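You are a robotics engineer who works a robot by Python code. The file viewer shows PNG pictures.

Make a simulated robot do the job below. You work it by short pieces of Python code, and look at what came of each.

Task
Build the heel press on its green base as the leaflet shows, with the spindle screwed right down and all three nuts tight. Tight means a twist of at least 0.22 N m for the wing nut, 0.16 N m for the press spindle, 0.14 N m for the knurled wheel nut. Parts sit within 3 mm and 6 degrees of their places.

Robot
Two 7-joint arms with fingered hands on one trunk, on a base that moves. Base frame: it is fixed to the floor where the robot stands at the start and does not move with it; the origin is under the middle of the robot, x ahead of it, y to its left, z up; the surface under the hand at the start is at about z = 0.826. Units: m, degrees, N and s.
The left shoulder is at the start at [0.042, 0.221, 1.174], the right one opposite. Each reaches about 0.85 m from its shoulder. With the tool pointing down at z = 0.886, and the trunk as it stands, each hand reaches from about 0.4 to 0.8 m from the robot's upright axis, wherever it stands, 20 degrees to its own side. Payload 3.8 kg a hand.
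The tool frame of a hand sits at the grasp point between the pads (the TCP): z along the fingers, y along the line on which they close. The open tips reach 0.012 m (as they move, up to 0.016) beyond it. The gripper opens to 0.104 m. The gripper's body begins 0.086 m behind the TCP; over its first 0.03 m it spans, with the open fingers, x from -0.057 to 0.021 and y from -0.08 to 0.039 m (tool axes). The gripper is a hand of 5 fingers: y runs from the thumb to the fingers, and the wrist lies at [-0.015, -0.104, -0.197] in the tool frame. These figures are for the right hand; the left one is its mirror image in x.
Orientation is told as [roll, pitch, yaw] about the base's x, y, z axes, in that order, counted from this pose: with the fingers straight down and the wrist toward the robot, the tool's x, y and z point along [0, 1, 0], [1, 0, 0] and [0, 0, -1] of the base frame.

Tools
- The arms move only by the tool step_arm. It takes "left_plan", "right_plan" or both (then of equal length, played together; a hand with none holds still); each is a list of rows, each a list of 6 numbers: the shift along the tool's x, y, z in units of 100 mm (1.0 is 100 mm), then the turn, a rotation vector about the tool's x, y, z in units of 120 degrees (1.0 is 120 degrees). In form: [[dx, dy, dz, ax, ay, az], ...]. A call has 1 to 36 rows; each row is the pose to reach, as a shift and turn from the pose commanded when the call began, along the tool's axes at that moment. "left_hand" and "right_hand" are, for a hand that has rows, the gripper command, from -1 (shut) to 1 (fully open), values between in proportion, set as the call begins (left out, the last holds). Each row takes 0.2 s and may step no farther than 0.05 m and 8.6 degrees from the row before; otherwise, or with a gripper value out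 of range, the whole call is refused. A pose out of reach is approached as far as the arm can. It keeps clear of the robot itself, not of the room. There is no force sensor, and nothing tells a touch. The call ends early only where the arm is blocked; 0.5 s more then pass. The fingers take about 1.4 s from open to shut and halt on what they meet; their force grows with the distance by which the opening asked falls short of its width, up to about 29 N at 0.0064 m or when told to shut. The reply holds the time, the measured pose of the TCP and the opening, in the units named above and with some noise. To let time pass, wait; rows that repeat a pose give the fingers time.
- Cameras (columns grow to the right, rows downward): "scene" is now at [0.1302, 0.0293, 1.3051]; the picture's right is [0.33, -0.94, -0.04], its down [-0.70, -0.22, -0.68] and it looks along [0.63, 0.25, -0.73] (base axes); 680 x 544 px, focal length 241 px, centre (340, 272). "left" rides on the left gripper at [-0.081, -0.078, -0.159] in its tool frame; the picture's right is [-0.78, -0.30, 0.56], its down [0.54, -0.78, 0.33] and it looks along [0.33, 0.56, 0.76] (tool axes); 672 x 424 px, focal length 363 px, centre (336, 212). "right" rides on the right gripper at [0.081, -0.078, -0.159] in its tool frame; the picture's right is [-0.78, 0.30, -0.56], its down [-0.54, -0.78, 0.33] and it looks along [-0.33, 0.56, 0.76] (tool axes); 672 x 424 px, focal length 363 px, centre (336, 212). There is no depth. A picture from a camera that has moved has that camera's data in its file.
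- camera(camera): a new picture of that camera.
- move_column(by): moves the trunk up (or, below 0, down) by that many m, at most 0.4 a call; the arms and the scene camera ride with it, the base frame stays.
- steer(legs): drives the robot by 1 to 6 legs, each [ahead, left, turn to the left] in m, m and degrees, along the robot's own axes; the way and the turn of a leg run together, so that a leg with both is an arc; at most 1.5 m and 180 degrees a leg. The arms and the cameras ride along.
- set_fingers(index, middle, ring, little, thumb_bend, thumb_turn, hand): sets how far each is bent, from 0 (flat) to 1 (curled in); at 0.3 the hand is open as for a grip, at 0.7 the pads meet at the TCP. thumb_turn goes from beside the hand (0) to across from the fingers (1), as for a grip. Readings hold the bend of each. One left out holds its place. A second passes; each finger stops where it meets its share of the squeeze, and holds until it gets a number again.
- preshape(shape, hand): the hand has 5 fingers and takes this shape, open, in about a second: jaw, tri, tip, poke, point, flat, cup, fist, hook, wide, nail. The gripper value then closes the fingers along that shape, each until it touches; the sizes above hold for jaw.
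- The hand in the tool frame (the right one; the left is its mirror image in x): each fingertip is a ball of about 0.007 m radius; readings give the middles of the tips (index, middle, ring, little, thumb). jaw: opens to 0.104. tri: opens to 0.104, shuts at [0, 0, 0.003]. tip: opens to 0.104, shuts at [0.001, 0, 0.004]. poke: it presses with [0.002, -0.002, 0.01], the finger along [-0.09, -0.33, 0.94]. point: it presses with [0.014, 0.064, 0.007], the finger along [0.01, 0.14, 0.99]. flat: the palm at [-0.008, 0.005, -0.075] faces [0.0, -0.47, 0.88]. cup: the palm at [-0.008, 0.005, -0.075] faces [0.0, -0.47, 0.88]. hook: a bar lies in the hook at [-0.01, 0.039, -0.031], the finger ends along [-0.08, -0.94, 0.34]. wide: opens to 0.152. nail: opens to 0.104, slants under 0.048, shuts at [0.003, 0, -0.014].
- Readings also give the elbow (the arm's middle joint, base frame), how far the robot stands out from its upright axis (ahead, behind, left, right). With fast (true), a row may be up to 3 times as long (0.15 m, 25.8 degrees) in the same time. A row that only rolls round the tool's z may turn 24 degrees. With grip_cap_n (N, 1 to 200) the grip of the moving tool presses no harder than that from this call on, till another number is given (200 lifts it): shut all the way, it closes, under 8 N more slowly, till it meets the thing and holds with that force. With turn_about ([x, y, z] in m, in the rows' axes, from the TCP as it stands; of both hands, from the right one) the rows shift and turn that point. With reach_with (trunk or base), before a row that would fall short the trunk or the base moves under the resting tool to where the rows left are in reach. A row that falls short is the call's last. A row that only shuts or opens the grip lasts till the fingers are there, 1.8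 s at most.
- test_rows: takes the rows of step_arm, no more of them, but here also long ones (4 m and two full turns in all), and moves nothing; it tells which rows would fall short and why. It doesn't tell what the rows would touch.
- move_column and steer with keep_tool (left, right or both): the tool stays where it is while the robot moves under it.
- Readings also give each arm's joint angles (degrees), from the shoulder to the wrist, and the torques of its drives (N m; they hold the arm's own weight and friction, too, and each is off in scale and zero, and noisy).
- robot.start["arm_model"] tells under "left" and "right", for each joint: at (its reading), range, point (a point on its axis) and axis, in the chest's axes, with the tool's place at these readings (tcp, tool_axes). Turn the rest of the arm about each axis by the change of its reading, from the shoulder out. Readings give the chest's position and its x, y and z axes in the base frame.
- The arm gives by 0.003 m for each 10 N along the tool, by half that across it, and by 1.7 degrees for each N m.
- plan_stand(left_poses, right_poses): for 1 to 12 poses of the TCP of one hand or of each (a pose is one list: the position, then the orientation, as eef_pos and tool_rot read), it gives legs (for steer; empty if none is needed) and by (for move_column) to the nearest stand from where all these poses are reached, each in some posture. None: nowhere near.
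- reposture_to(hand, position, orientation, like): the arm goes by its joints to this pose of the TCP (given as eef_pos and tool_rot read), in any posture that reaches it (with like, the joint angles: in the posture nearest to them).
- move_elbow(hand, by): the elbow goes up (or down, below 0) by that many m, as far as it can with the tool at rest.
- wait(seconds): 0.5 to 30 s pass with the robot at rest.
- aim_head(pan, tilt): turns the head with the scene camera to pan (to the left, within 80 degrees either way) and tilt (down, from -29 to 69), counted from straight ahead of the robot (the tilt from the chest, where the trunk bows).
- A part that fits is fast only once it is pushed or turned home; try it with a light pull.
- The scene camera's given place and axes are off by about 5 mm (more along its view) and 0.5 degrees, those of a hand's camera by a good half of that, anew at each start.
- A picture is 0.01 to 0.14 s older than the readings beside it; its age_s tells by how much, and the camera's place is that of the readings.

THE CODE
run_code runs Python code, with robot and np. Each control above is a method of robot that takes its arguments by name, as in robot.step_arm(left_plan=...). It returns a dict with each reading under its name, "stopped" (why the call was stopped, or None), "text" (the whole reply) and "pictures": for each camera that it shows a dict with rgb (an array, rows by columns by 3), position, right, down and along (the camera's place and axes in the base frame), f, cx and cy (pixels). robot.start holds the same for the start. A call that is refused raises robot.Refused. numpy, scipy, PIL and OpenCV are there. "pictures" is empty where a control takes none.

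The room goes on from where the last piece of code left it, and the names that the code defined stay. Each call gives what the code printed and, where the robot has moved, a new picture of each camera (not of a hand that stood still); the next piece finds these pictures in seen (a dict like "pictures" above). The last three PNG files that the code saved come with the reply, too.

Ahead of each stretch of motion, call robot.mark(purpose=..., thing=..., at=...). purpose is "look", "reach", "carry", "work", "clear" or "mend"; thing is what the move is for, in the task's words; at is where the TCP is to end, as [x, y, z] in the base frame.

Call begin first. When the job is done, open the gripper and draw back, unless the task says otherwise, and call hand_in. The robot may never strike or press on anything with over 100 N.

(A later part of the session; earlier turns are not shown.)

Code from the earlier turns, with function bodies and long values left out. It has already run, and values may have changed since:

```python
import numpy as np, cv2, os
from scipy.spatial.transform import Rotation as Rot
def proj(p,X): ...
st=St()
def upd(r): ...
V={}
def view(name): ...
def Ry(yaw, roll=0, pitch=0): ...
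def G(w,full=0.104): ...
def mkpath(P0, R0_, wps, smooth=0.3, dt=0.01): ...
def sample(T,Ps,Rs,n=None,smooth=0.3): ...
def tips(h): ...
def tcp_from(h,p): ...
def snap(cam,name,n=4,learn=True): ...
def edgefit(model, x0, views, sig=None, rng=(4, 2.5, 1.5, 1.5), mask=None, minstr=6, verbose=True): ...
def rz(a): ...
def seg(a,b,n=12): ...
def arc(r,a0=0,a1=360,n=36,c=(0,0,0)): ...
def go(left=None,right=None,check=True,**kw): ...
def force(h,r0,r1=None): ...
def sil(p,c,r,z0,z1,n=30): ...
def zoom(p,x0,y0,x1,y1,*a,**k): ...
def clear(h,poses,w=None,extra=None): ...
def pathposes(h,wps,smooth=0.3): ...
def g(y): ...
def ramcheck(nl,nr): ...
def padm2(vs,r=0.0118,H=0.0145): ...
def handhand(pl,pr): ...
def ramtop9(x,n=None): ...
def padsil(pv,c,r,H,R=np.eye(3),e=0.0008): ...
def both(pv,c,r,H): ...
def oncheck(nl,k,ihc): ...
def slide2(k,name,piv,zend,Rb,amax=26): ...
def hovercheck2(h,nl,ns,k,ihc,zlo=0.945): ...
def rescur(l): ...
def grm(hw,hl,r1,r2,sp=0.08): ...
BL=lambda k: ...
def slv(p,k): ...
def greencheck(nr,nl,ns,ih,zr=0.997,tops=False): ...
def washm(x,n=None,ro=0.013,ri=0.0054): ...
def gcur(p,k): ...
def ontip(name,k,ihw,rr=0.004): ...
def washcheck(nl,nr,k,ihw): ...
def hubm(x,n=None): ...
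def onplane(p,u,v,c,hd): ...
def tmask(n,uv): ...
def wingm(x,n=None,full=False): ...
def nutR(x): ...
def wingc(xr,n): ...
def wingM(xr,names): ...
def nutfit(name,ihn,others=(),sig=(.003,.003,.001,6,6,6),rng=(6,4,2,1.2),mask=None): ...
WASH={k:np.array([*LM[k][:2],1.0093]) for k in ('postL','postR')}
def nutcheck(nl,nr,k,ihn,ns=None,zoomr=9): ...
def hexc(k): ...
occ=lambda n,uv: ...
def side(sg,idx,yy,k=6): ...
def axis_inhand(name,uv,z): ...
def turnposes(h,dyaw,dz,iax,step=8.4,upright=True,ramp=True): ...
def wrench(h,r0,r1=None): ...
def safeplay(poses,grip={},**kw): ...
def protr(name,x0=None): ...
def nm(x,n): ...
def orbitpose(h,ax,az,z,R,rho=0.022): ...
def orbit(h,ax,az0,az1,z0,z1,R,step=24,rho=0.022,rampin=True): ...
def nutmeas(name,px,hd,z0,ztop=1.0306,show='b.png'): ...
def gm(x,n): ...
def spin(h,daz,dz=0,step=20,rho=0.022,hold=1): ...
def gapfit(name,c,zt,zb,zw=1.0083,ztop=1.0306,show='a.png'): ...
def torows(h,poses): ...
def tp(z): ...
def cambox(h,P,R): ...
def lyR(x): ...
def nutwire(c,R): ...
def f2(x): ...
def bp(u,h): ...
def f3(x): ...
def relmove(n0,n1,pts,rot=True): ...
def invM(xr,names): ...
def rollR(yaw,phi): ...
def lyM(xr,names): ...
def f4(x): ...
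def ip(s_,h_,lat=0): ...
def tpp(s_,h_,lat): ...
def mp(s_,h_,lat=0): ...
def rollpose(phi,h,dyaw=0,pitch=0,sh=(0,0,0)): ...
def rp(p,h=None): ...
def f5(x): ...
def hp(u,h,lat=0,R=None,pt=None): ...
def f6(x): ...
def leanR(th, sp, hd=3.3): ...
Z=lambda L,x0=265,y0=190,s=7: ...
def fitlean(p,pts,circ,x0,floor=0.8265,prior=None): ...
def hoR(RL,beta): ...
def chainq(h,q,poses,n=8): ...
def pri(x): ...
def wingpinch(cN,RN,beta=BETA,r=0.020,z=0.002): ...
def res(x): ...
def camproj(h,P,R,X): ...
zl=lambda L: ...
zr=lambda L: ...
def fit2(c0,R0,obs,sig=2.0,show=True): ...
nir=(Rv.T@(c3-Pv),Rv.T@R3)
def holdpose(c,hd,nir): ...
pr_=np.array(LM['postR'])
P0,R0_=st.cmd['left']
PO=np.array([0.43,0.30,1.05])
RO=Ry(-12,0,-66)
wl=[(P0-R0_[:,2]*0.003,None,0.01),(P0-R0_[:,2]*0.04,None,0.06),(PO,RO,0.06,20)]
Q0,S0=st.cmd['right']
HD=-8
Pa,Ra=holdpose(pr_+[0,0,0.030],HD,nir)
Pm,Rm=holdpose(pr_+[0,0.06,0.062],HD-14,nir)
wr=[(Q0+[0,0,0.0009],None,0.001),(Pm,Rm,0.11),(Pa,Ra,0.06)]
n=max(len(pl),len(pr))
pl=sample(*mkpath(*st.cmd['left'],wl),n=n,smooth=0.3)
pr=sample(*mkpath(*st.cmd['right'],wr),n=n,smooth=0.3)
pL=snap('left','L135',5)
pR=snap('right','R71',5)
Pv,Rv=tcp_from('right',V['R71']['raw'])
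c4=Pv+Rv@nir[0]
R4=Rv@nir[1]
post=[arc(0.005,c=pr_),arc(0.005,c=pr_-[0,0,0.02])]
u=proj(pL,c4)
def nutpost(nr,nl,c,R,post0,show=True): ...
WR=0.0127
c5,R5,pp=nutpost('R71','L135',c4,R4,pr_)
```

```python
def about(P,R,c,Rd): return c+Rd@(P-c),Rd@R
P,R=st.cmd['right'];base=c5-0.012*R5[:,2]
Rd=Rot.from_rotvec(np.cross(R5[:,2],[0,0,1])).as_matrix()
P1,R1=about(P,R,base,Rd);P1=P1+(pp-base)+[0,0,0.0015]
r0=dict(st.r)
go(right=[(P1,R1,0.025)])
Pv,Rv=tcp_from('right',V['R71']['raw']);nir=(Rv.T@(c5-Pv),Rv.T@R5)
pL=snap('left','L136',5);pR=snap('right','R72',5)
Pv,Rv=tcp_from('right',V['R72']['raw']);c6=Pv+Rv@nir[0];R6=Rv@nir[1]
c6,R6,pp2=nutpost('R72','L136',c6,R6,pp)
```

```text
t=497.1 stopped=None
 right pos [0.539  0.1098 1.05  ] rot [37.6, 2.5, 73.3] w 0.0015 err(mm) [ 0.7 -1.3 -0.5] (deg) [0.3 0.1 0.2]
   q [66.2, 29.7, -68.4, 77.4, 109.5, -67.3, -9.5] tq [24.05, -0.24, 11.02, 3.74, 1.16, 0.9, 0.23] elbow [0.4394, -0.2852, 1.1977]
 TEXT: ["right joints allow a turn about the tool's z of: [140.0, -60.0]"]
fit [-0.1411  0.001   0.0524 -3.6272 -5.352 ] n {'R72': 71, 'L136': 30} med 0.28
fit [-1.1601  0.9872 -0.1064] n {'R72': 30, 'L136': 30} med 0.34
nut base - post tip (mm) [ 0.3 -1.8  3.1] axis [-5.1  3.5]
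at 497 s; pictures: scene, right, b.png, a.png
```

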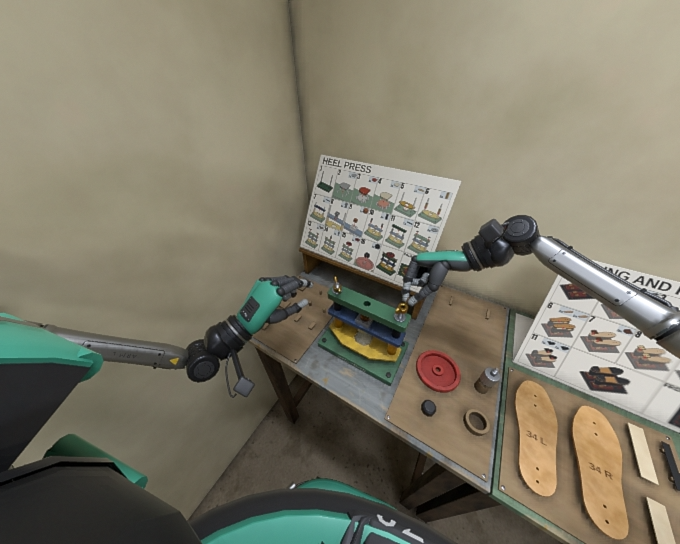

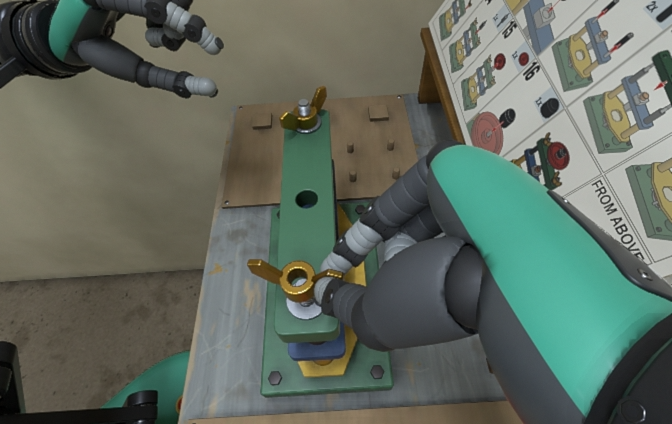

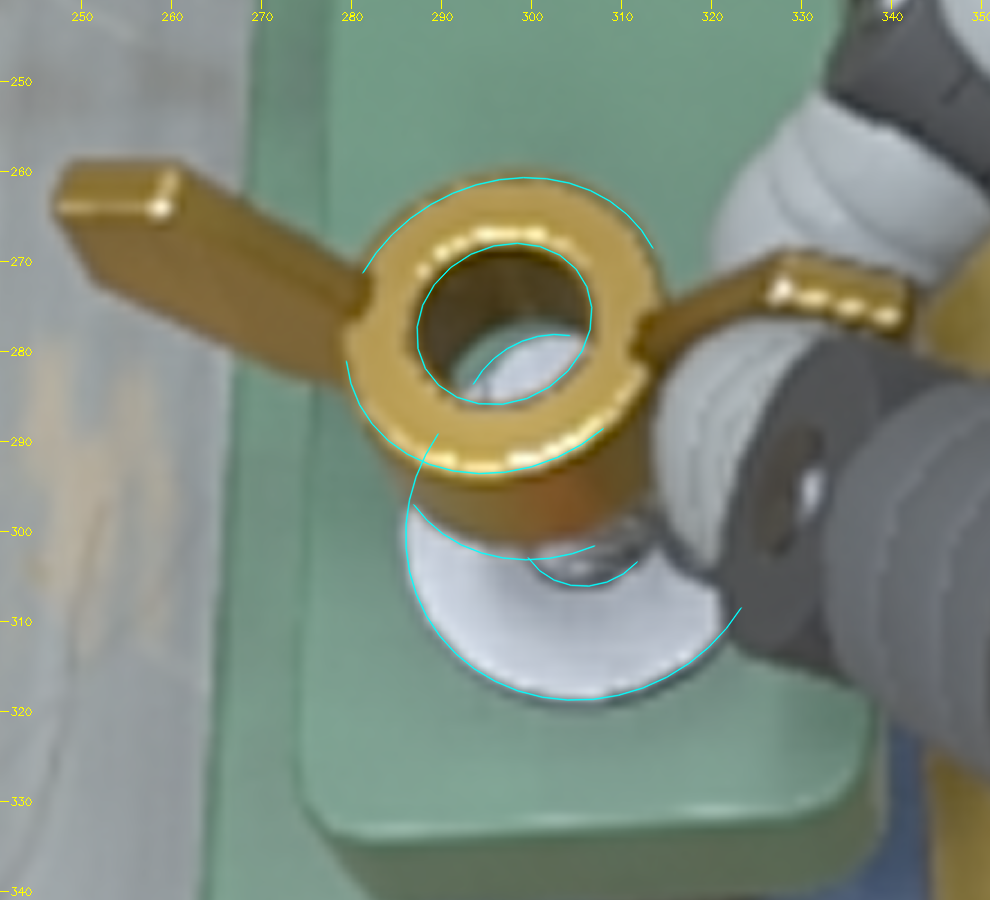

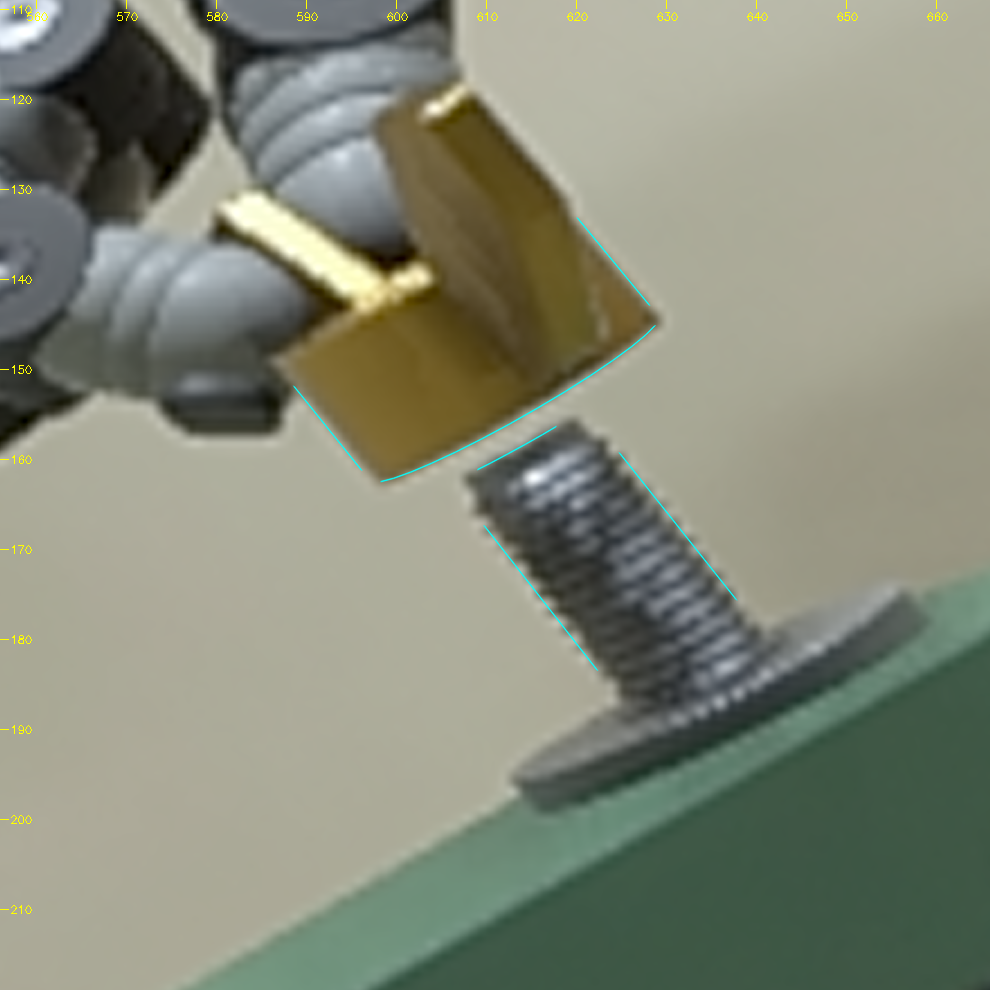

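```python
P,R=st.cmd['right'];r0=dict(st.r);d=np.array([0.0007,0.0014,0])
go(right=[(P+d,None,0.008),(P+d-[0,0,0.006],None,0.010),(P+d-[0,0,0.0165],None,0.015)])
print(force('right',r0));tips('right')
pL=snap('left','L137',5);pR=snap('right','R73',5)
zoom(pR,242,241,352,341,9,'b.png',gamma=0.7);zoom(pL,562,109,672,219,9,'a.png',gamma=0.7)
```

```text
t=499.1 stopped=None
 right pos [0.5395 0.1114 1.0349] rot [37.6, 2.5, 73.3] w 0.0015 err(mm) [ 0.5 -1.1  0.9] (deg) [0.3 0.1 0.2]
   q [65.9, 29.2, -70.3, 75.9, 110.4, -65.8, -11.4] tq [24.49, -0.01, 10.98, 3.41, 1.09, 0.79, 0.25] elbow [0.4372, -0.2856, 1.1907]
 TEXT: ["right joints allow a turn about the tool's z of: [140.0, -50.0]"]
[-0.3  0.9 -0.4]
right tip w 0.0015 bend [0.7, 1.0, 1.0, 1.0, 0.7, 1.0] tips [[0.0009, 0.006, 0.0044], [-0.0088, -0.0024, -0.0596], [-0.0254, -0.0038, -0.0655], [-0.0369, -0.0059, -0.0711], [-0.0003, -0.0071, 0.0027]]
at 499 s; pictures: scene, right, b.png, a.png
```

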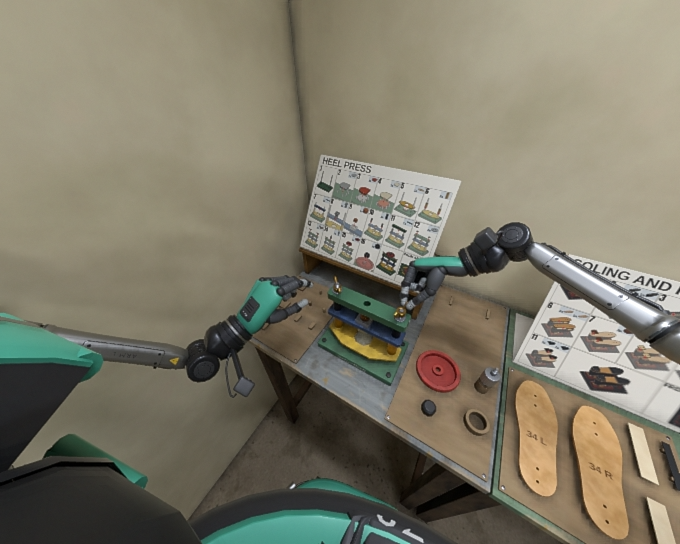

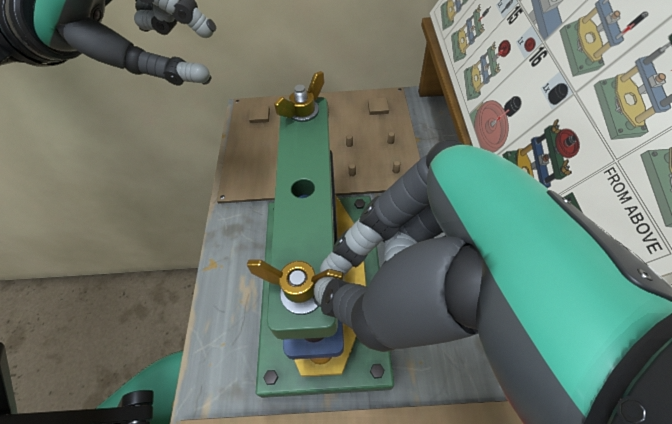

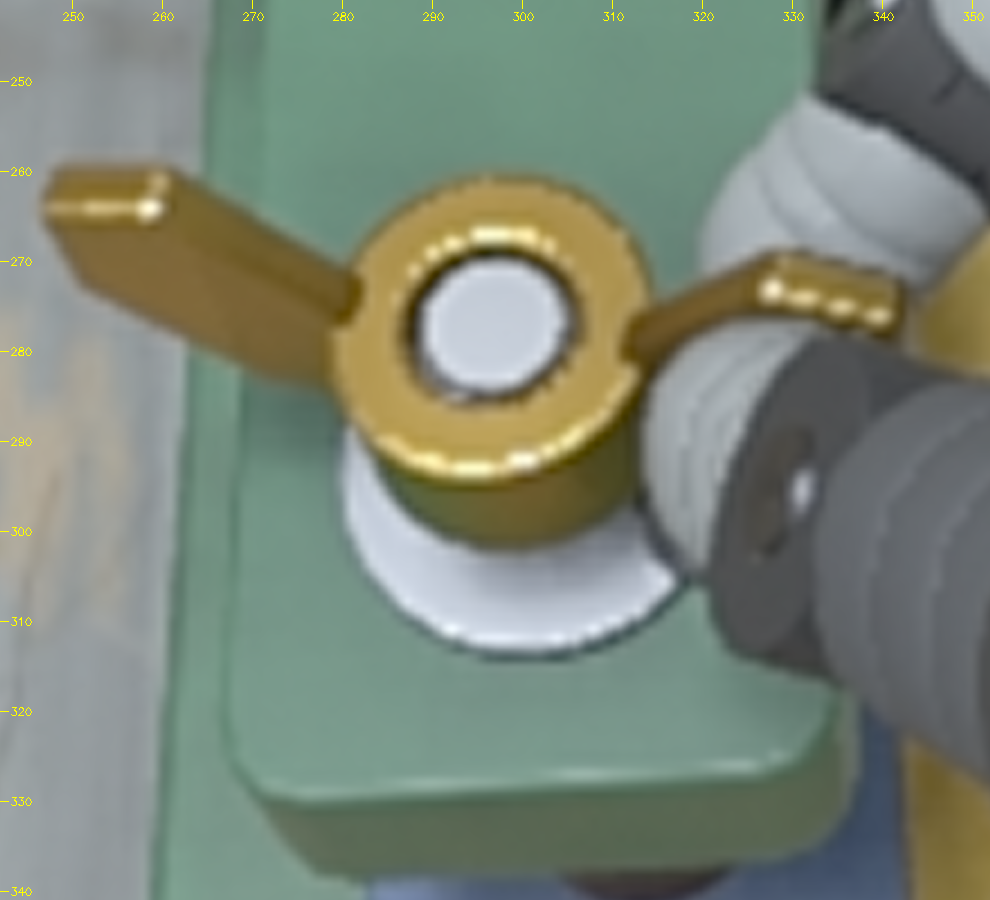

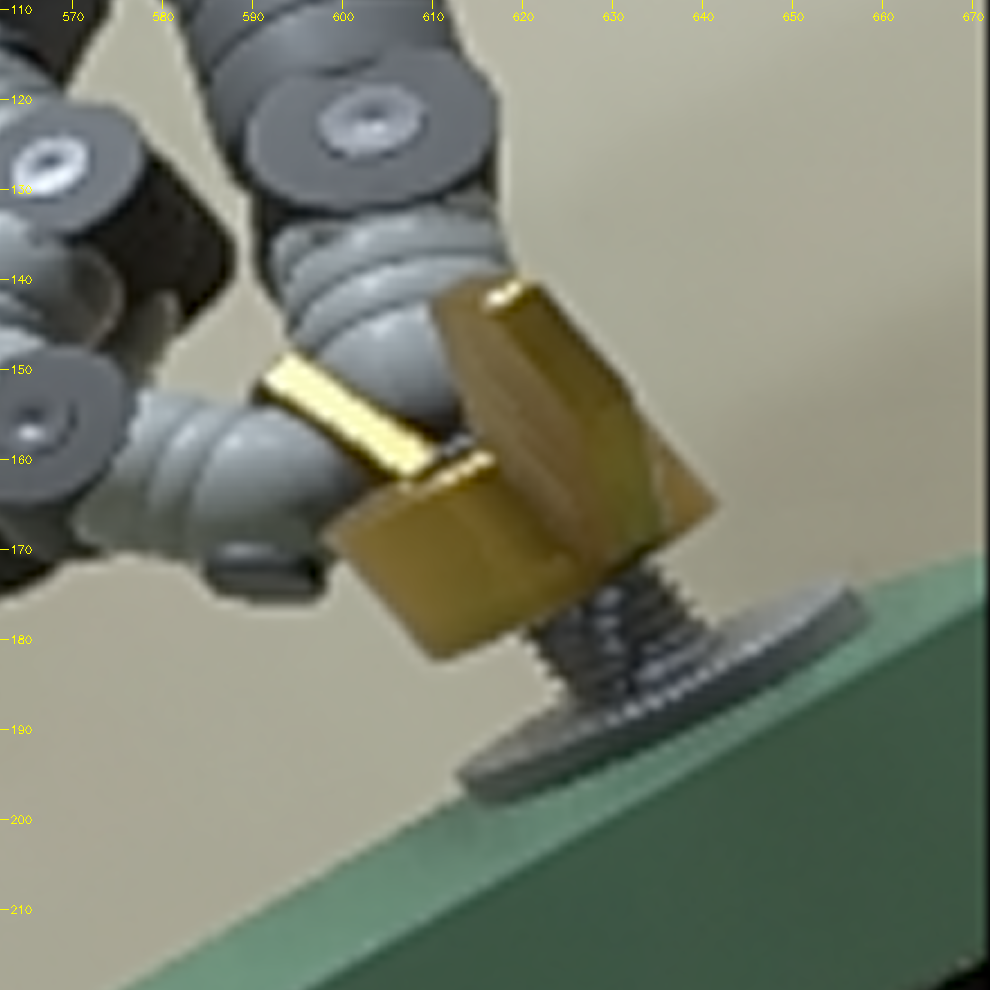

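```python
P,R=st.cmd['right'];r0=dict(st.r);cax=P+R@nir[0];print(np.round(cax,4),np.round(pp2,4))
def turnabout(P,R,c,ang,dz,step=8.0,pre=None):
    n=int(np.ceil(abs(ang)/step))+1;w=np.ones(n);w[0]=w[-1]=0.5;u=np.cumsum(w)/w.sum()
    return [(c+rz(ang*k)@(P-c)+[0,0,dz*k],rz(ang*k)@R) for k in u]
ps=[(P-[0,0,0.0014],R),(P-[0,0,0.0028],R)]+turnabout(P-[0,0,0.0028],R,cax,-112,-0.001)
clear('right',ps);handhand([st.cmd['left']]*len(ps),ps)
robot.mark(purpose='work',thing='wing nut',at=list(map(float,ps[-1][0])))
safeplay({'right':ps})
print(force('right',r0));tips('right')
pL=snap('left','L138',5);pR=snap('right','R74',5)
zoom(pR,242,241,352,341,9,'b.png',gamma=0.7);zoom(pL,562,109,672,219,9,'a.png',gamma=0.7)
```

```text
[0.5178 0.1154 1.0275] [0.5169 0.1139 1.0299]
right clear mm (row,pt) {'postL': (138, 1, 2), 'postR': (0, 16, 0), 'blue': (74, 16, 6), 'shelf': (103, 1, 16), 'leaflet': (82, 1, 19), 'green': (8, 8, 6), 'yellow': (144, 16, 6), 'base': (170, 16, 6)}
hand-hand [179. 179. 180. 182. 184. 186. 188. 189. 191. 192. 192. 193. 192. 190. 183. 175. 171.]
t=502.9 stopped=None
 right pos [0.5061 0.096  1.031 ] rot [37.7, 2.9, -38.9] w 0.0014 err(mm) [-1.  -0.7  0.8] (deg) [ 0.3 -0.  -0. ]
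   q [49.3, 23.8, -76.0, 121.6, 3.8, -108.1, 140.7] tq [14.93, -0.5, 7.77, 4.51, -0.08, 0.22, 0.12] elbow [0.3983, -0.2641, 1.1188]
 TEXT: ["right joints allow a turn about the tool's z of: [30.0, -360.0]"]
[ 1.6  3.  -0.7]
right tip w 0.0014 bend [0.7, 1.0, 1.0, 1.0, 0.7, 1.0] tips [[0.0009, 0.006, 0.0044], [-0.0088, -0.0024, -0.0596], [-0.0254, -0.0038, -0.0655], [-0.0369, -0.0059, -0.0711], [0.001, -0.0067, 0.0031]]
at 503 s; pictures: scene, right, b.png, a.png
```

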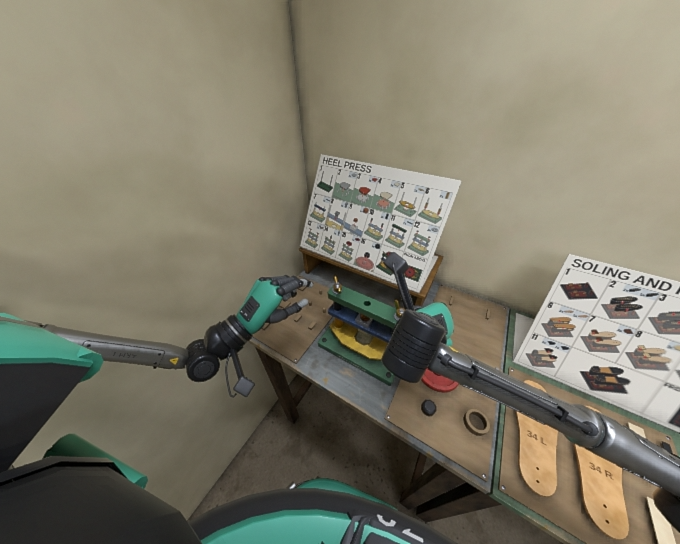

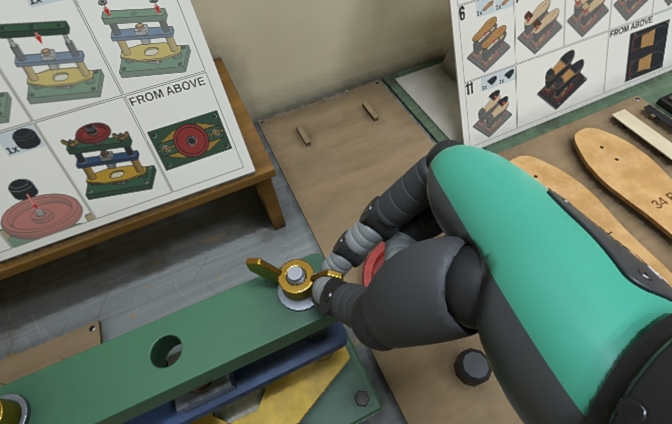

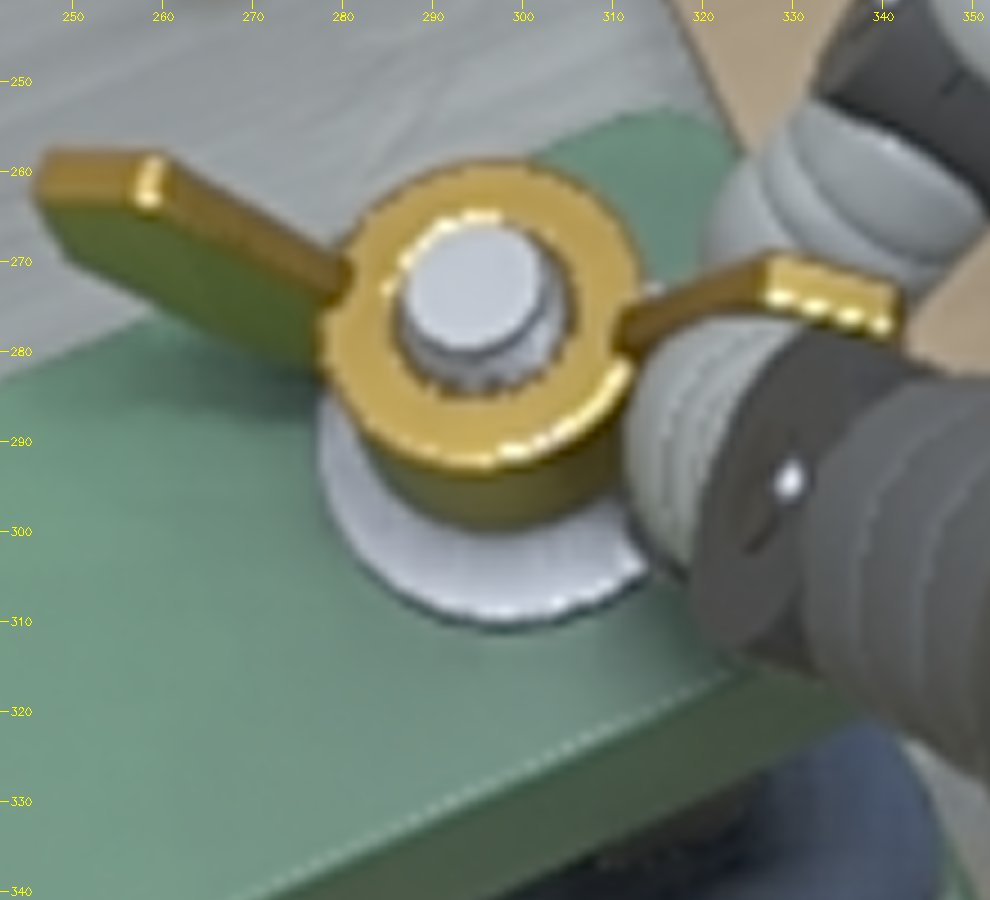

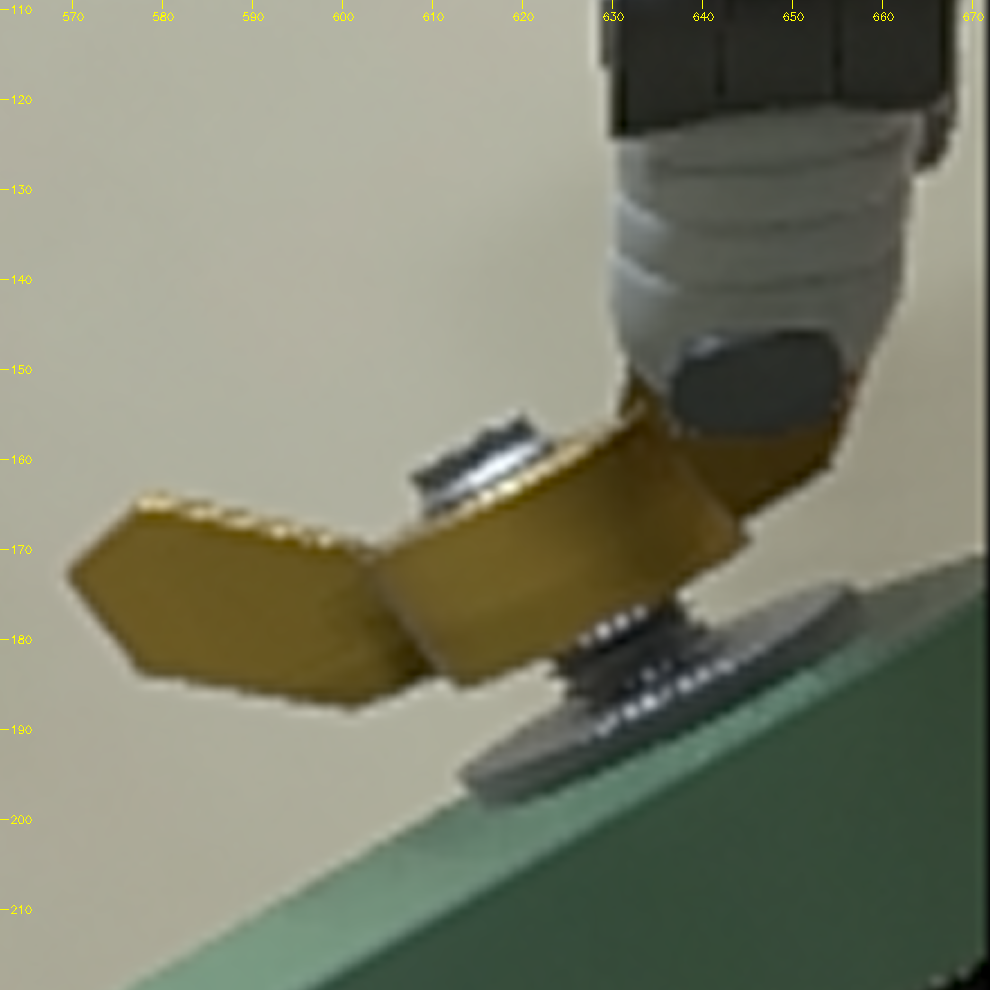

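```python
P,R=st.cmd['right'];AX=np.array([0.5175,0.1134]);ERR=np.array([0,-0.0009,0.0005]);Rk=Ry(25)
st.poketip['right']=np.array([0.0035,-0.0025,0.0025])
Pq,_=orbitpose('right',AX,-55,1.056,Rk)
robot.mark(purpose='reach',thing='wing nut',at=list(map(float,Pq)))
w=[(P+[0,0,0.0005],None,0.001),(P-R[:,2]*0.012+[0,0,0.012],None,0.05),(Pq,Rk,0.08,40)]
clear('right',pathposes('right',w),w=0.016)
go(right=w,gr=G(0.016),grip_cap_n=200)
upd(robot.preshape(shape='poke',hand='right'))
tips('right')
pL=snap('left','L139',5);pR=snap('right','R75',5)
u=proj(pR,np.array([*AX,1.0303]));print(u)
nutmeas('R75',u,-120,1.0268,ztop=1.0303)
zoom(pL,562,109,672,219,9,'a.png',gamma=0.7)
```

```text
right clear mm (row,pt) {'postL': (151, 0, 20), 'postR': (7, 0, 0), 'blue': (74, 0, 6), 'shelf': (159, 15, 6), 'leaflet': (153, 15, 6), 'green': (10, 0, 6), 'yellow': (144, 0, 6), 'base': (170, 0, 6)}
t=507.4 stopped=None
 right pos [0.532  0.0948 1.0589] rot [-0.2, -0.2, 24.9] w 0.0173 err(mm) [-1.9  0.6  0.9] (deg) [-0.1 -0.3 -0.1]
   q [70.4, 31.3, -76.6, 114.7, 39.9, -85.6, 68.3] tq [21.25, -0.37, 11.34, 2.64, -0.58, 0.43, 0.19] elbow [0.443, -0.2875, 1.2138]
 TEXT: ["right joints allow a turn about the tool's z of: [120.0, -210.0]"]
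right poke w 0.0 bend [0.69, 0.92, 0.93, 0.92, 1.0, 0.93] tips [[0.0018, 0.0034, 0.0046], [-0.0083, -0.0034, -0.0456], [-0.0252, -0.007, -0.0519], [-0.0392, -0.0088, -0.0557], [0.0118, -0.0015, -0.0369]]
[267.05019531 276.54004948]
R75 axis [0.5192 0.1137] hub top 1.0267 protr 3.61 heading -122.9
at 509 s; pictures: scene, right, b.png, a.png
```

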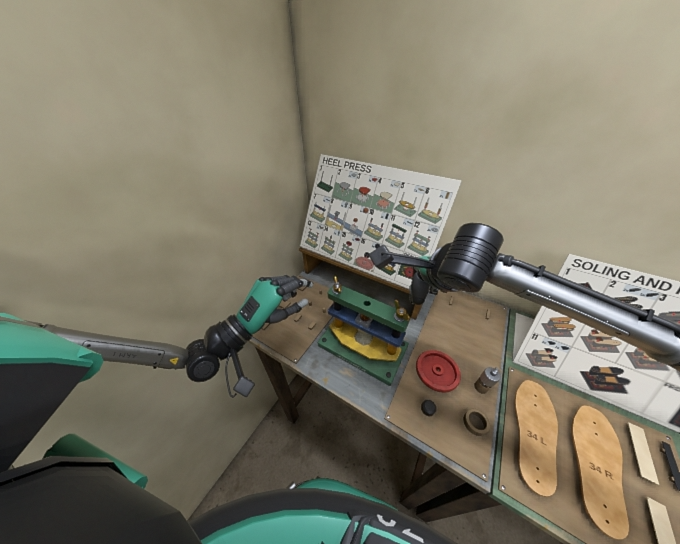

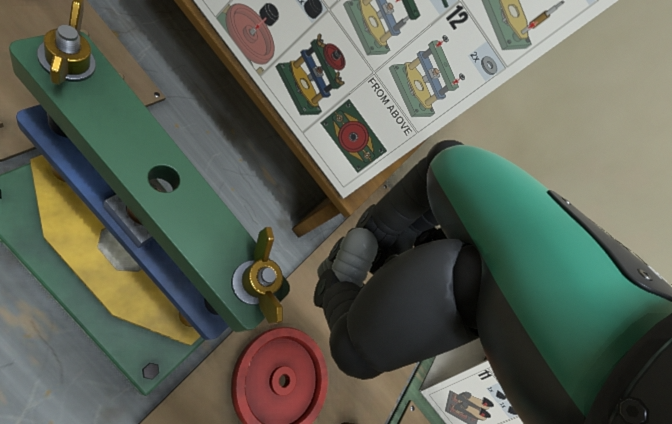

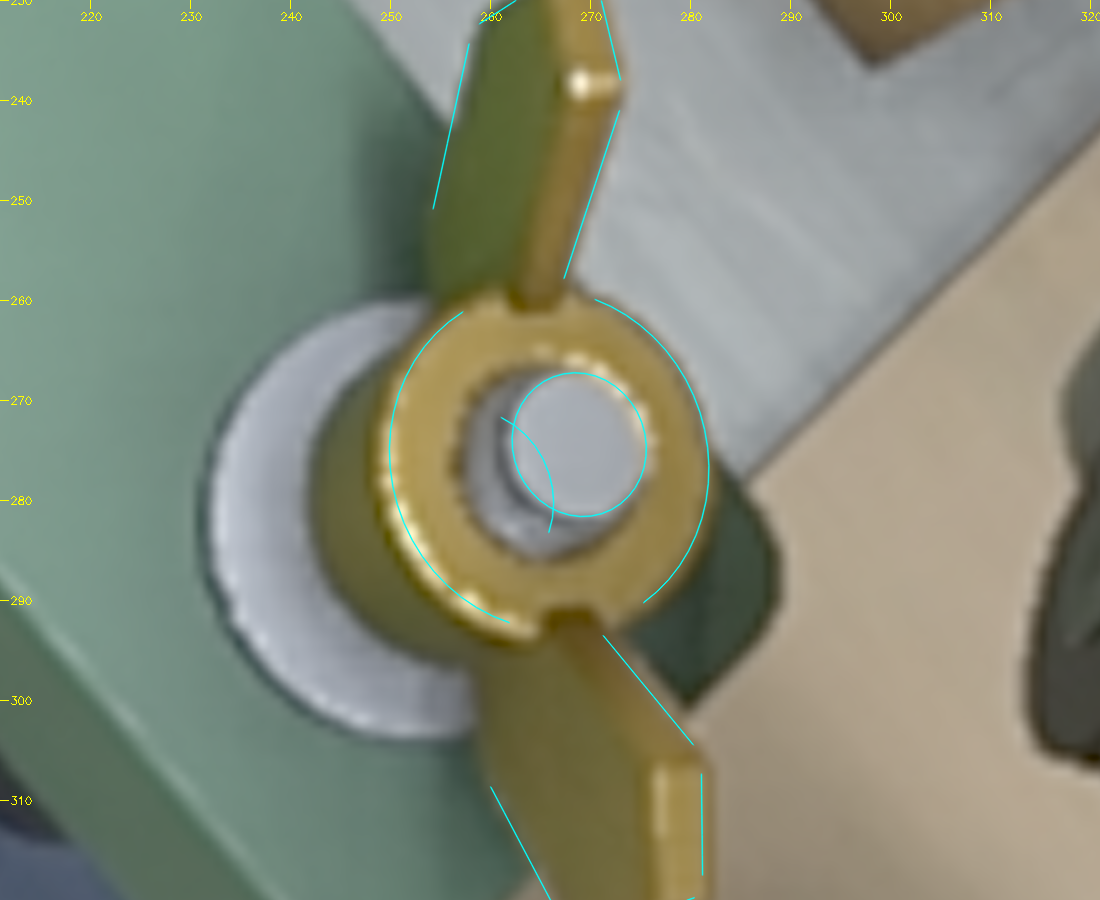

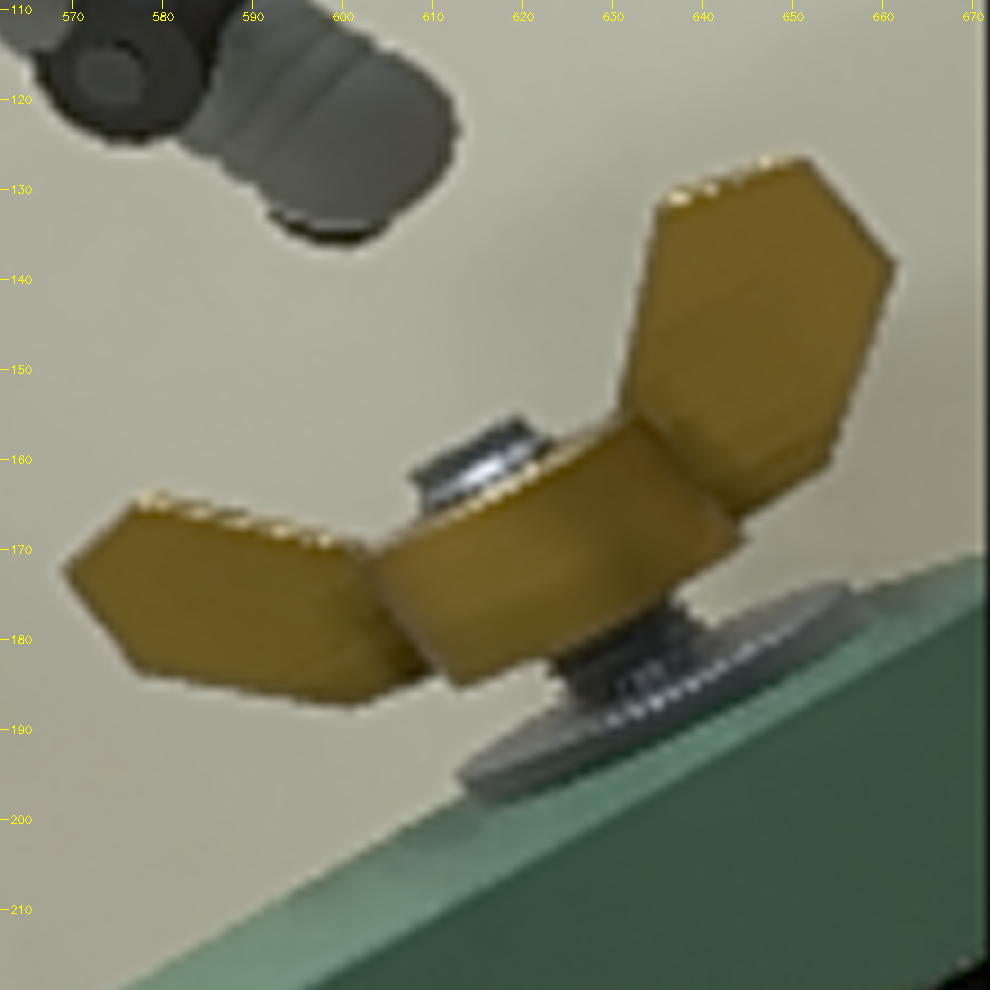

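```python
ERR=np.array([-0.0008,-0.0002,0.0005]);st.poketip['right']=np.array([0.0026,-0.0005,0.0032])
st.az=-70;st.zf=1.029
Pq,_=orbitpose('right',AX,st.az,st.zf,Rk)
robot.mark(purpose='work',thing='wing nut',at=list(map(float,Pq)))
go(right=[(Pq,Rk,0.05)],quiet=True);tips('right')
tp=np.array(st.r['right_fingertips'][0]);st.poketip['right']=(st.poketip['right']+2*tp)/3;st.rfree=dict(st.r)
spin('right',-720,dz=-0.003,step=22)
pL=snap('left','L140',4);pR=snap('right','R76',4)
zoom(pL,562,109,672,219,9,'a.png',gamma=0.7)
u=proj(pR,np.array([*AX,1.0303]));zoom(pR,u[0]-55,u[1]-50,u[0]+55,u[1]+50,9,'b.png',gamma=0.7)
```

```text
right poke w 0.0 bend [0.71, 0.93, 0.95, 0.96, 1.0, 1.0] tips [[0.0026, 0.0, 0.0023], [-0.0093, -0.0034, -0.047], [-0.0253, -0.0071, -0.0559], [-0.0364, -0.0096, -0.0616], [0.0057, -0.004, -0.0404]]
t 517.8 az -70 tip defl [-0.7  2.6  1.4] arm err [ 0.8  0.1 -0.5] F [ 2.5  1.8 -2.1] bend 0.69
at 518 s; pictures: scene, right, a.png, b.png
```

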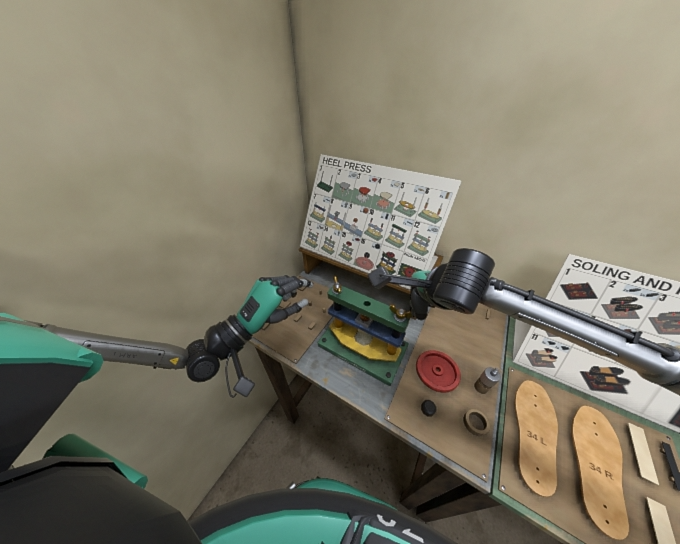

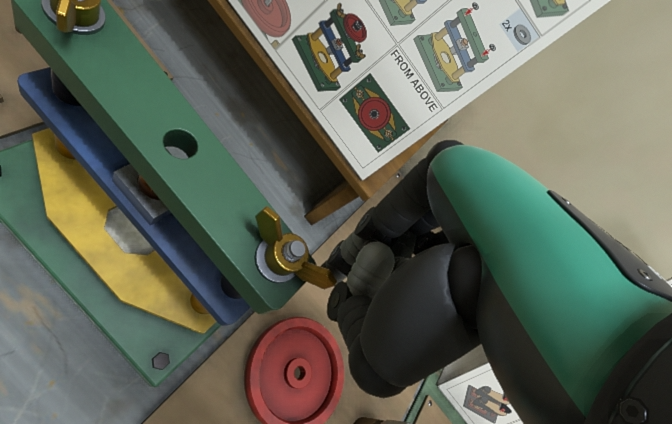

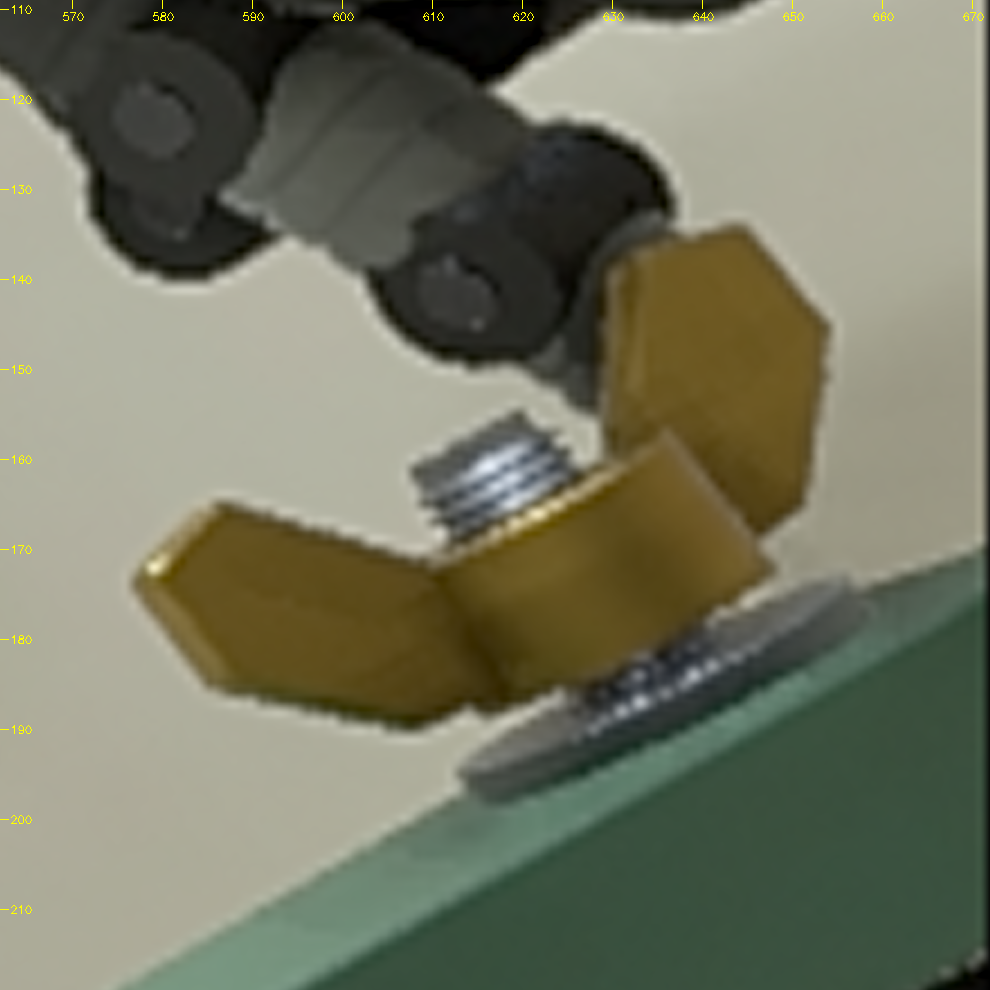

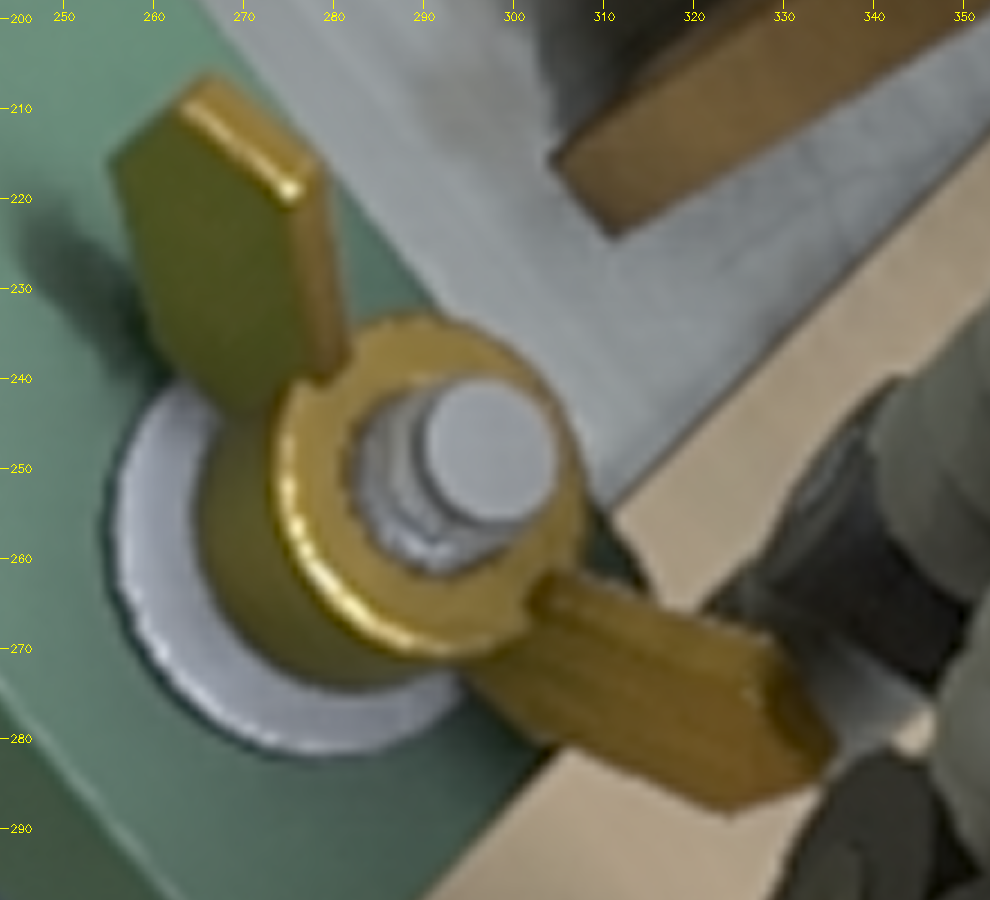

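```python
print(nutmeas('R76',u,-87,1.024,ztop=1.0303,show='c.png')[1])
spin('right',-590,dz=-0.0025,step=22)
pL=snap('left','L141',4);pR=snap('right','R77',4)
zoom(pL,562,109,672,219,9,'a.png',gamma=0.7)
u=proj(pR,np.array([*AX,1.0303]));nutmeas('R77',u,st.az-22,1.0215,ztop=1.0303)
```

```text
R76 axis [0.5173 0.1139] hub top 1.0234 protr 6.94 heading -84.4
-84.35118122628049
t 524.1 az 60 tip defl [-0.8  3.6  1.2] arm err [-0.3  0.1 -0.8] F [ 0.   2.4 -2.4] bend 0.67
R77 axis [0.5161 0.1141] hub top 1.0229 protr 7.40 heading -1404.8
at 524 s; pictures: scene, right, c.png, a.png, b.png
```

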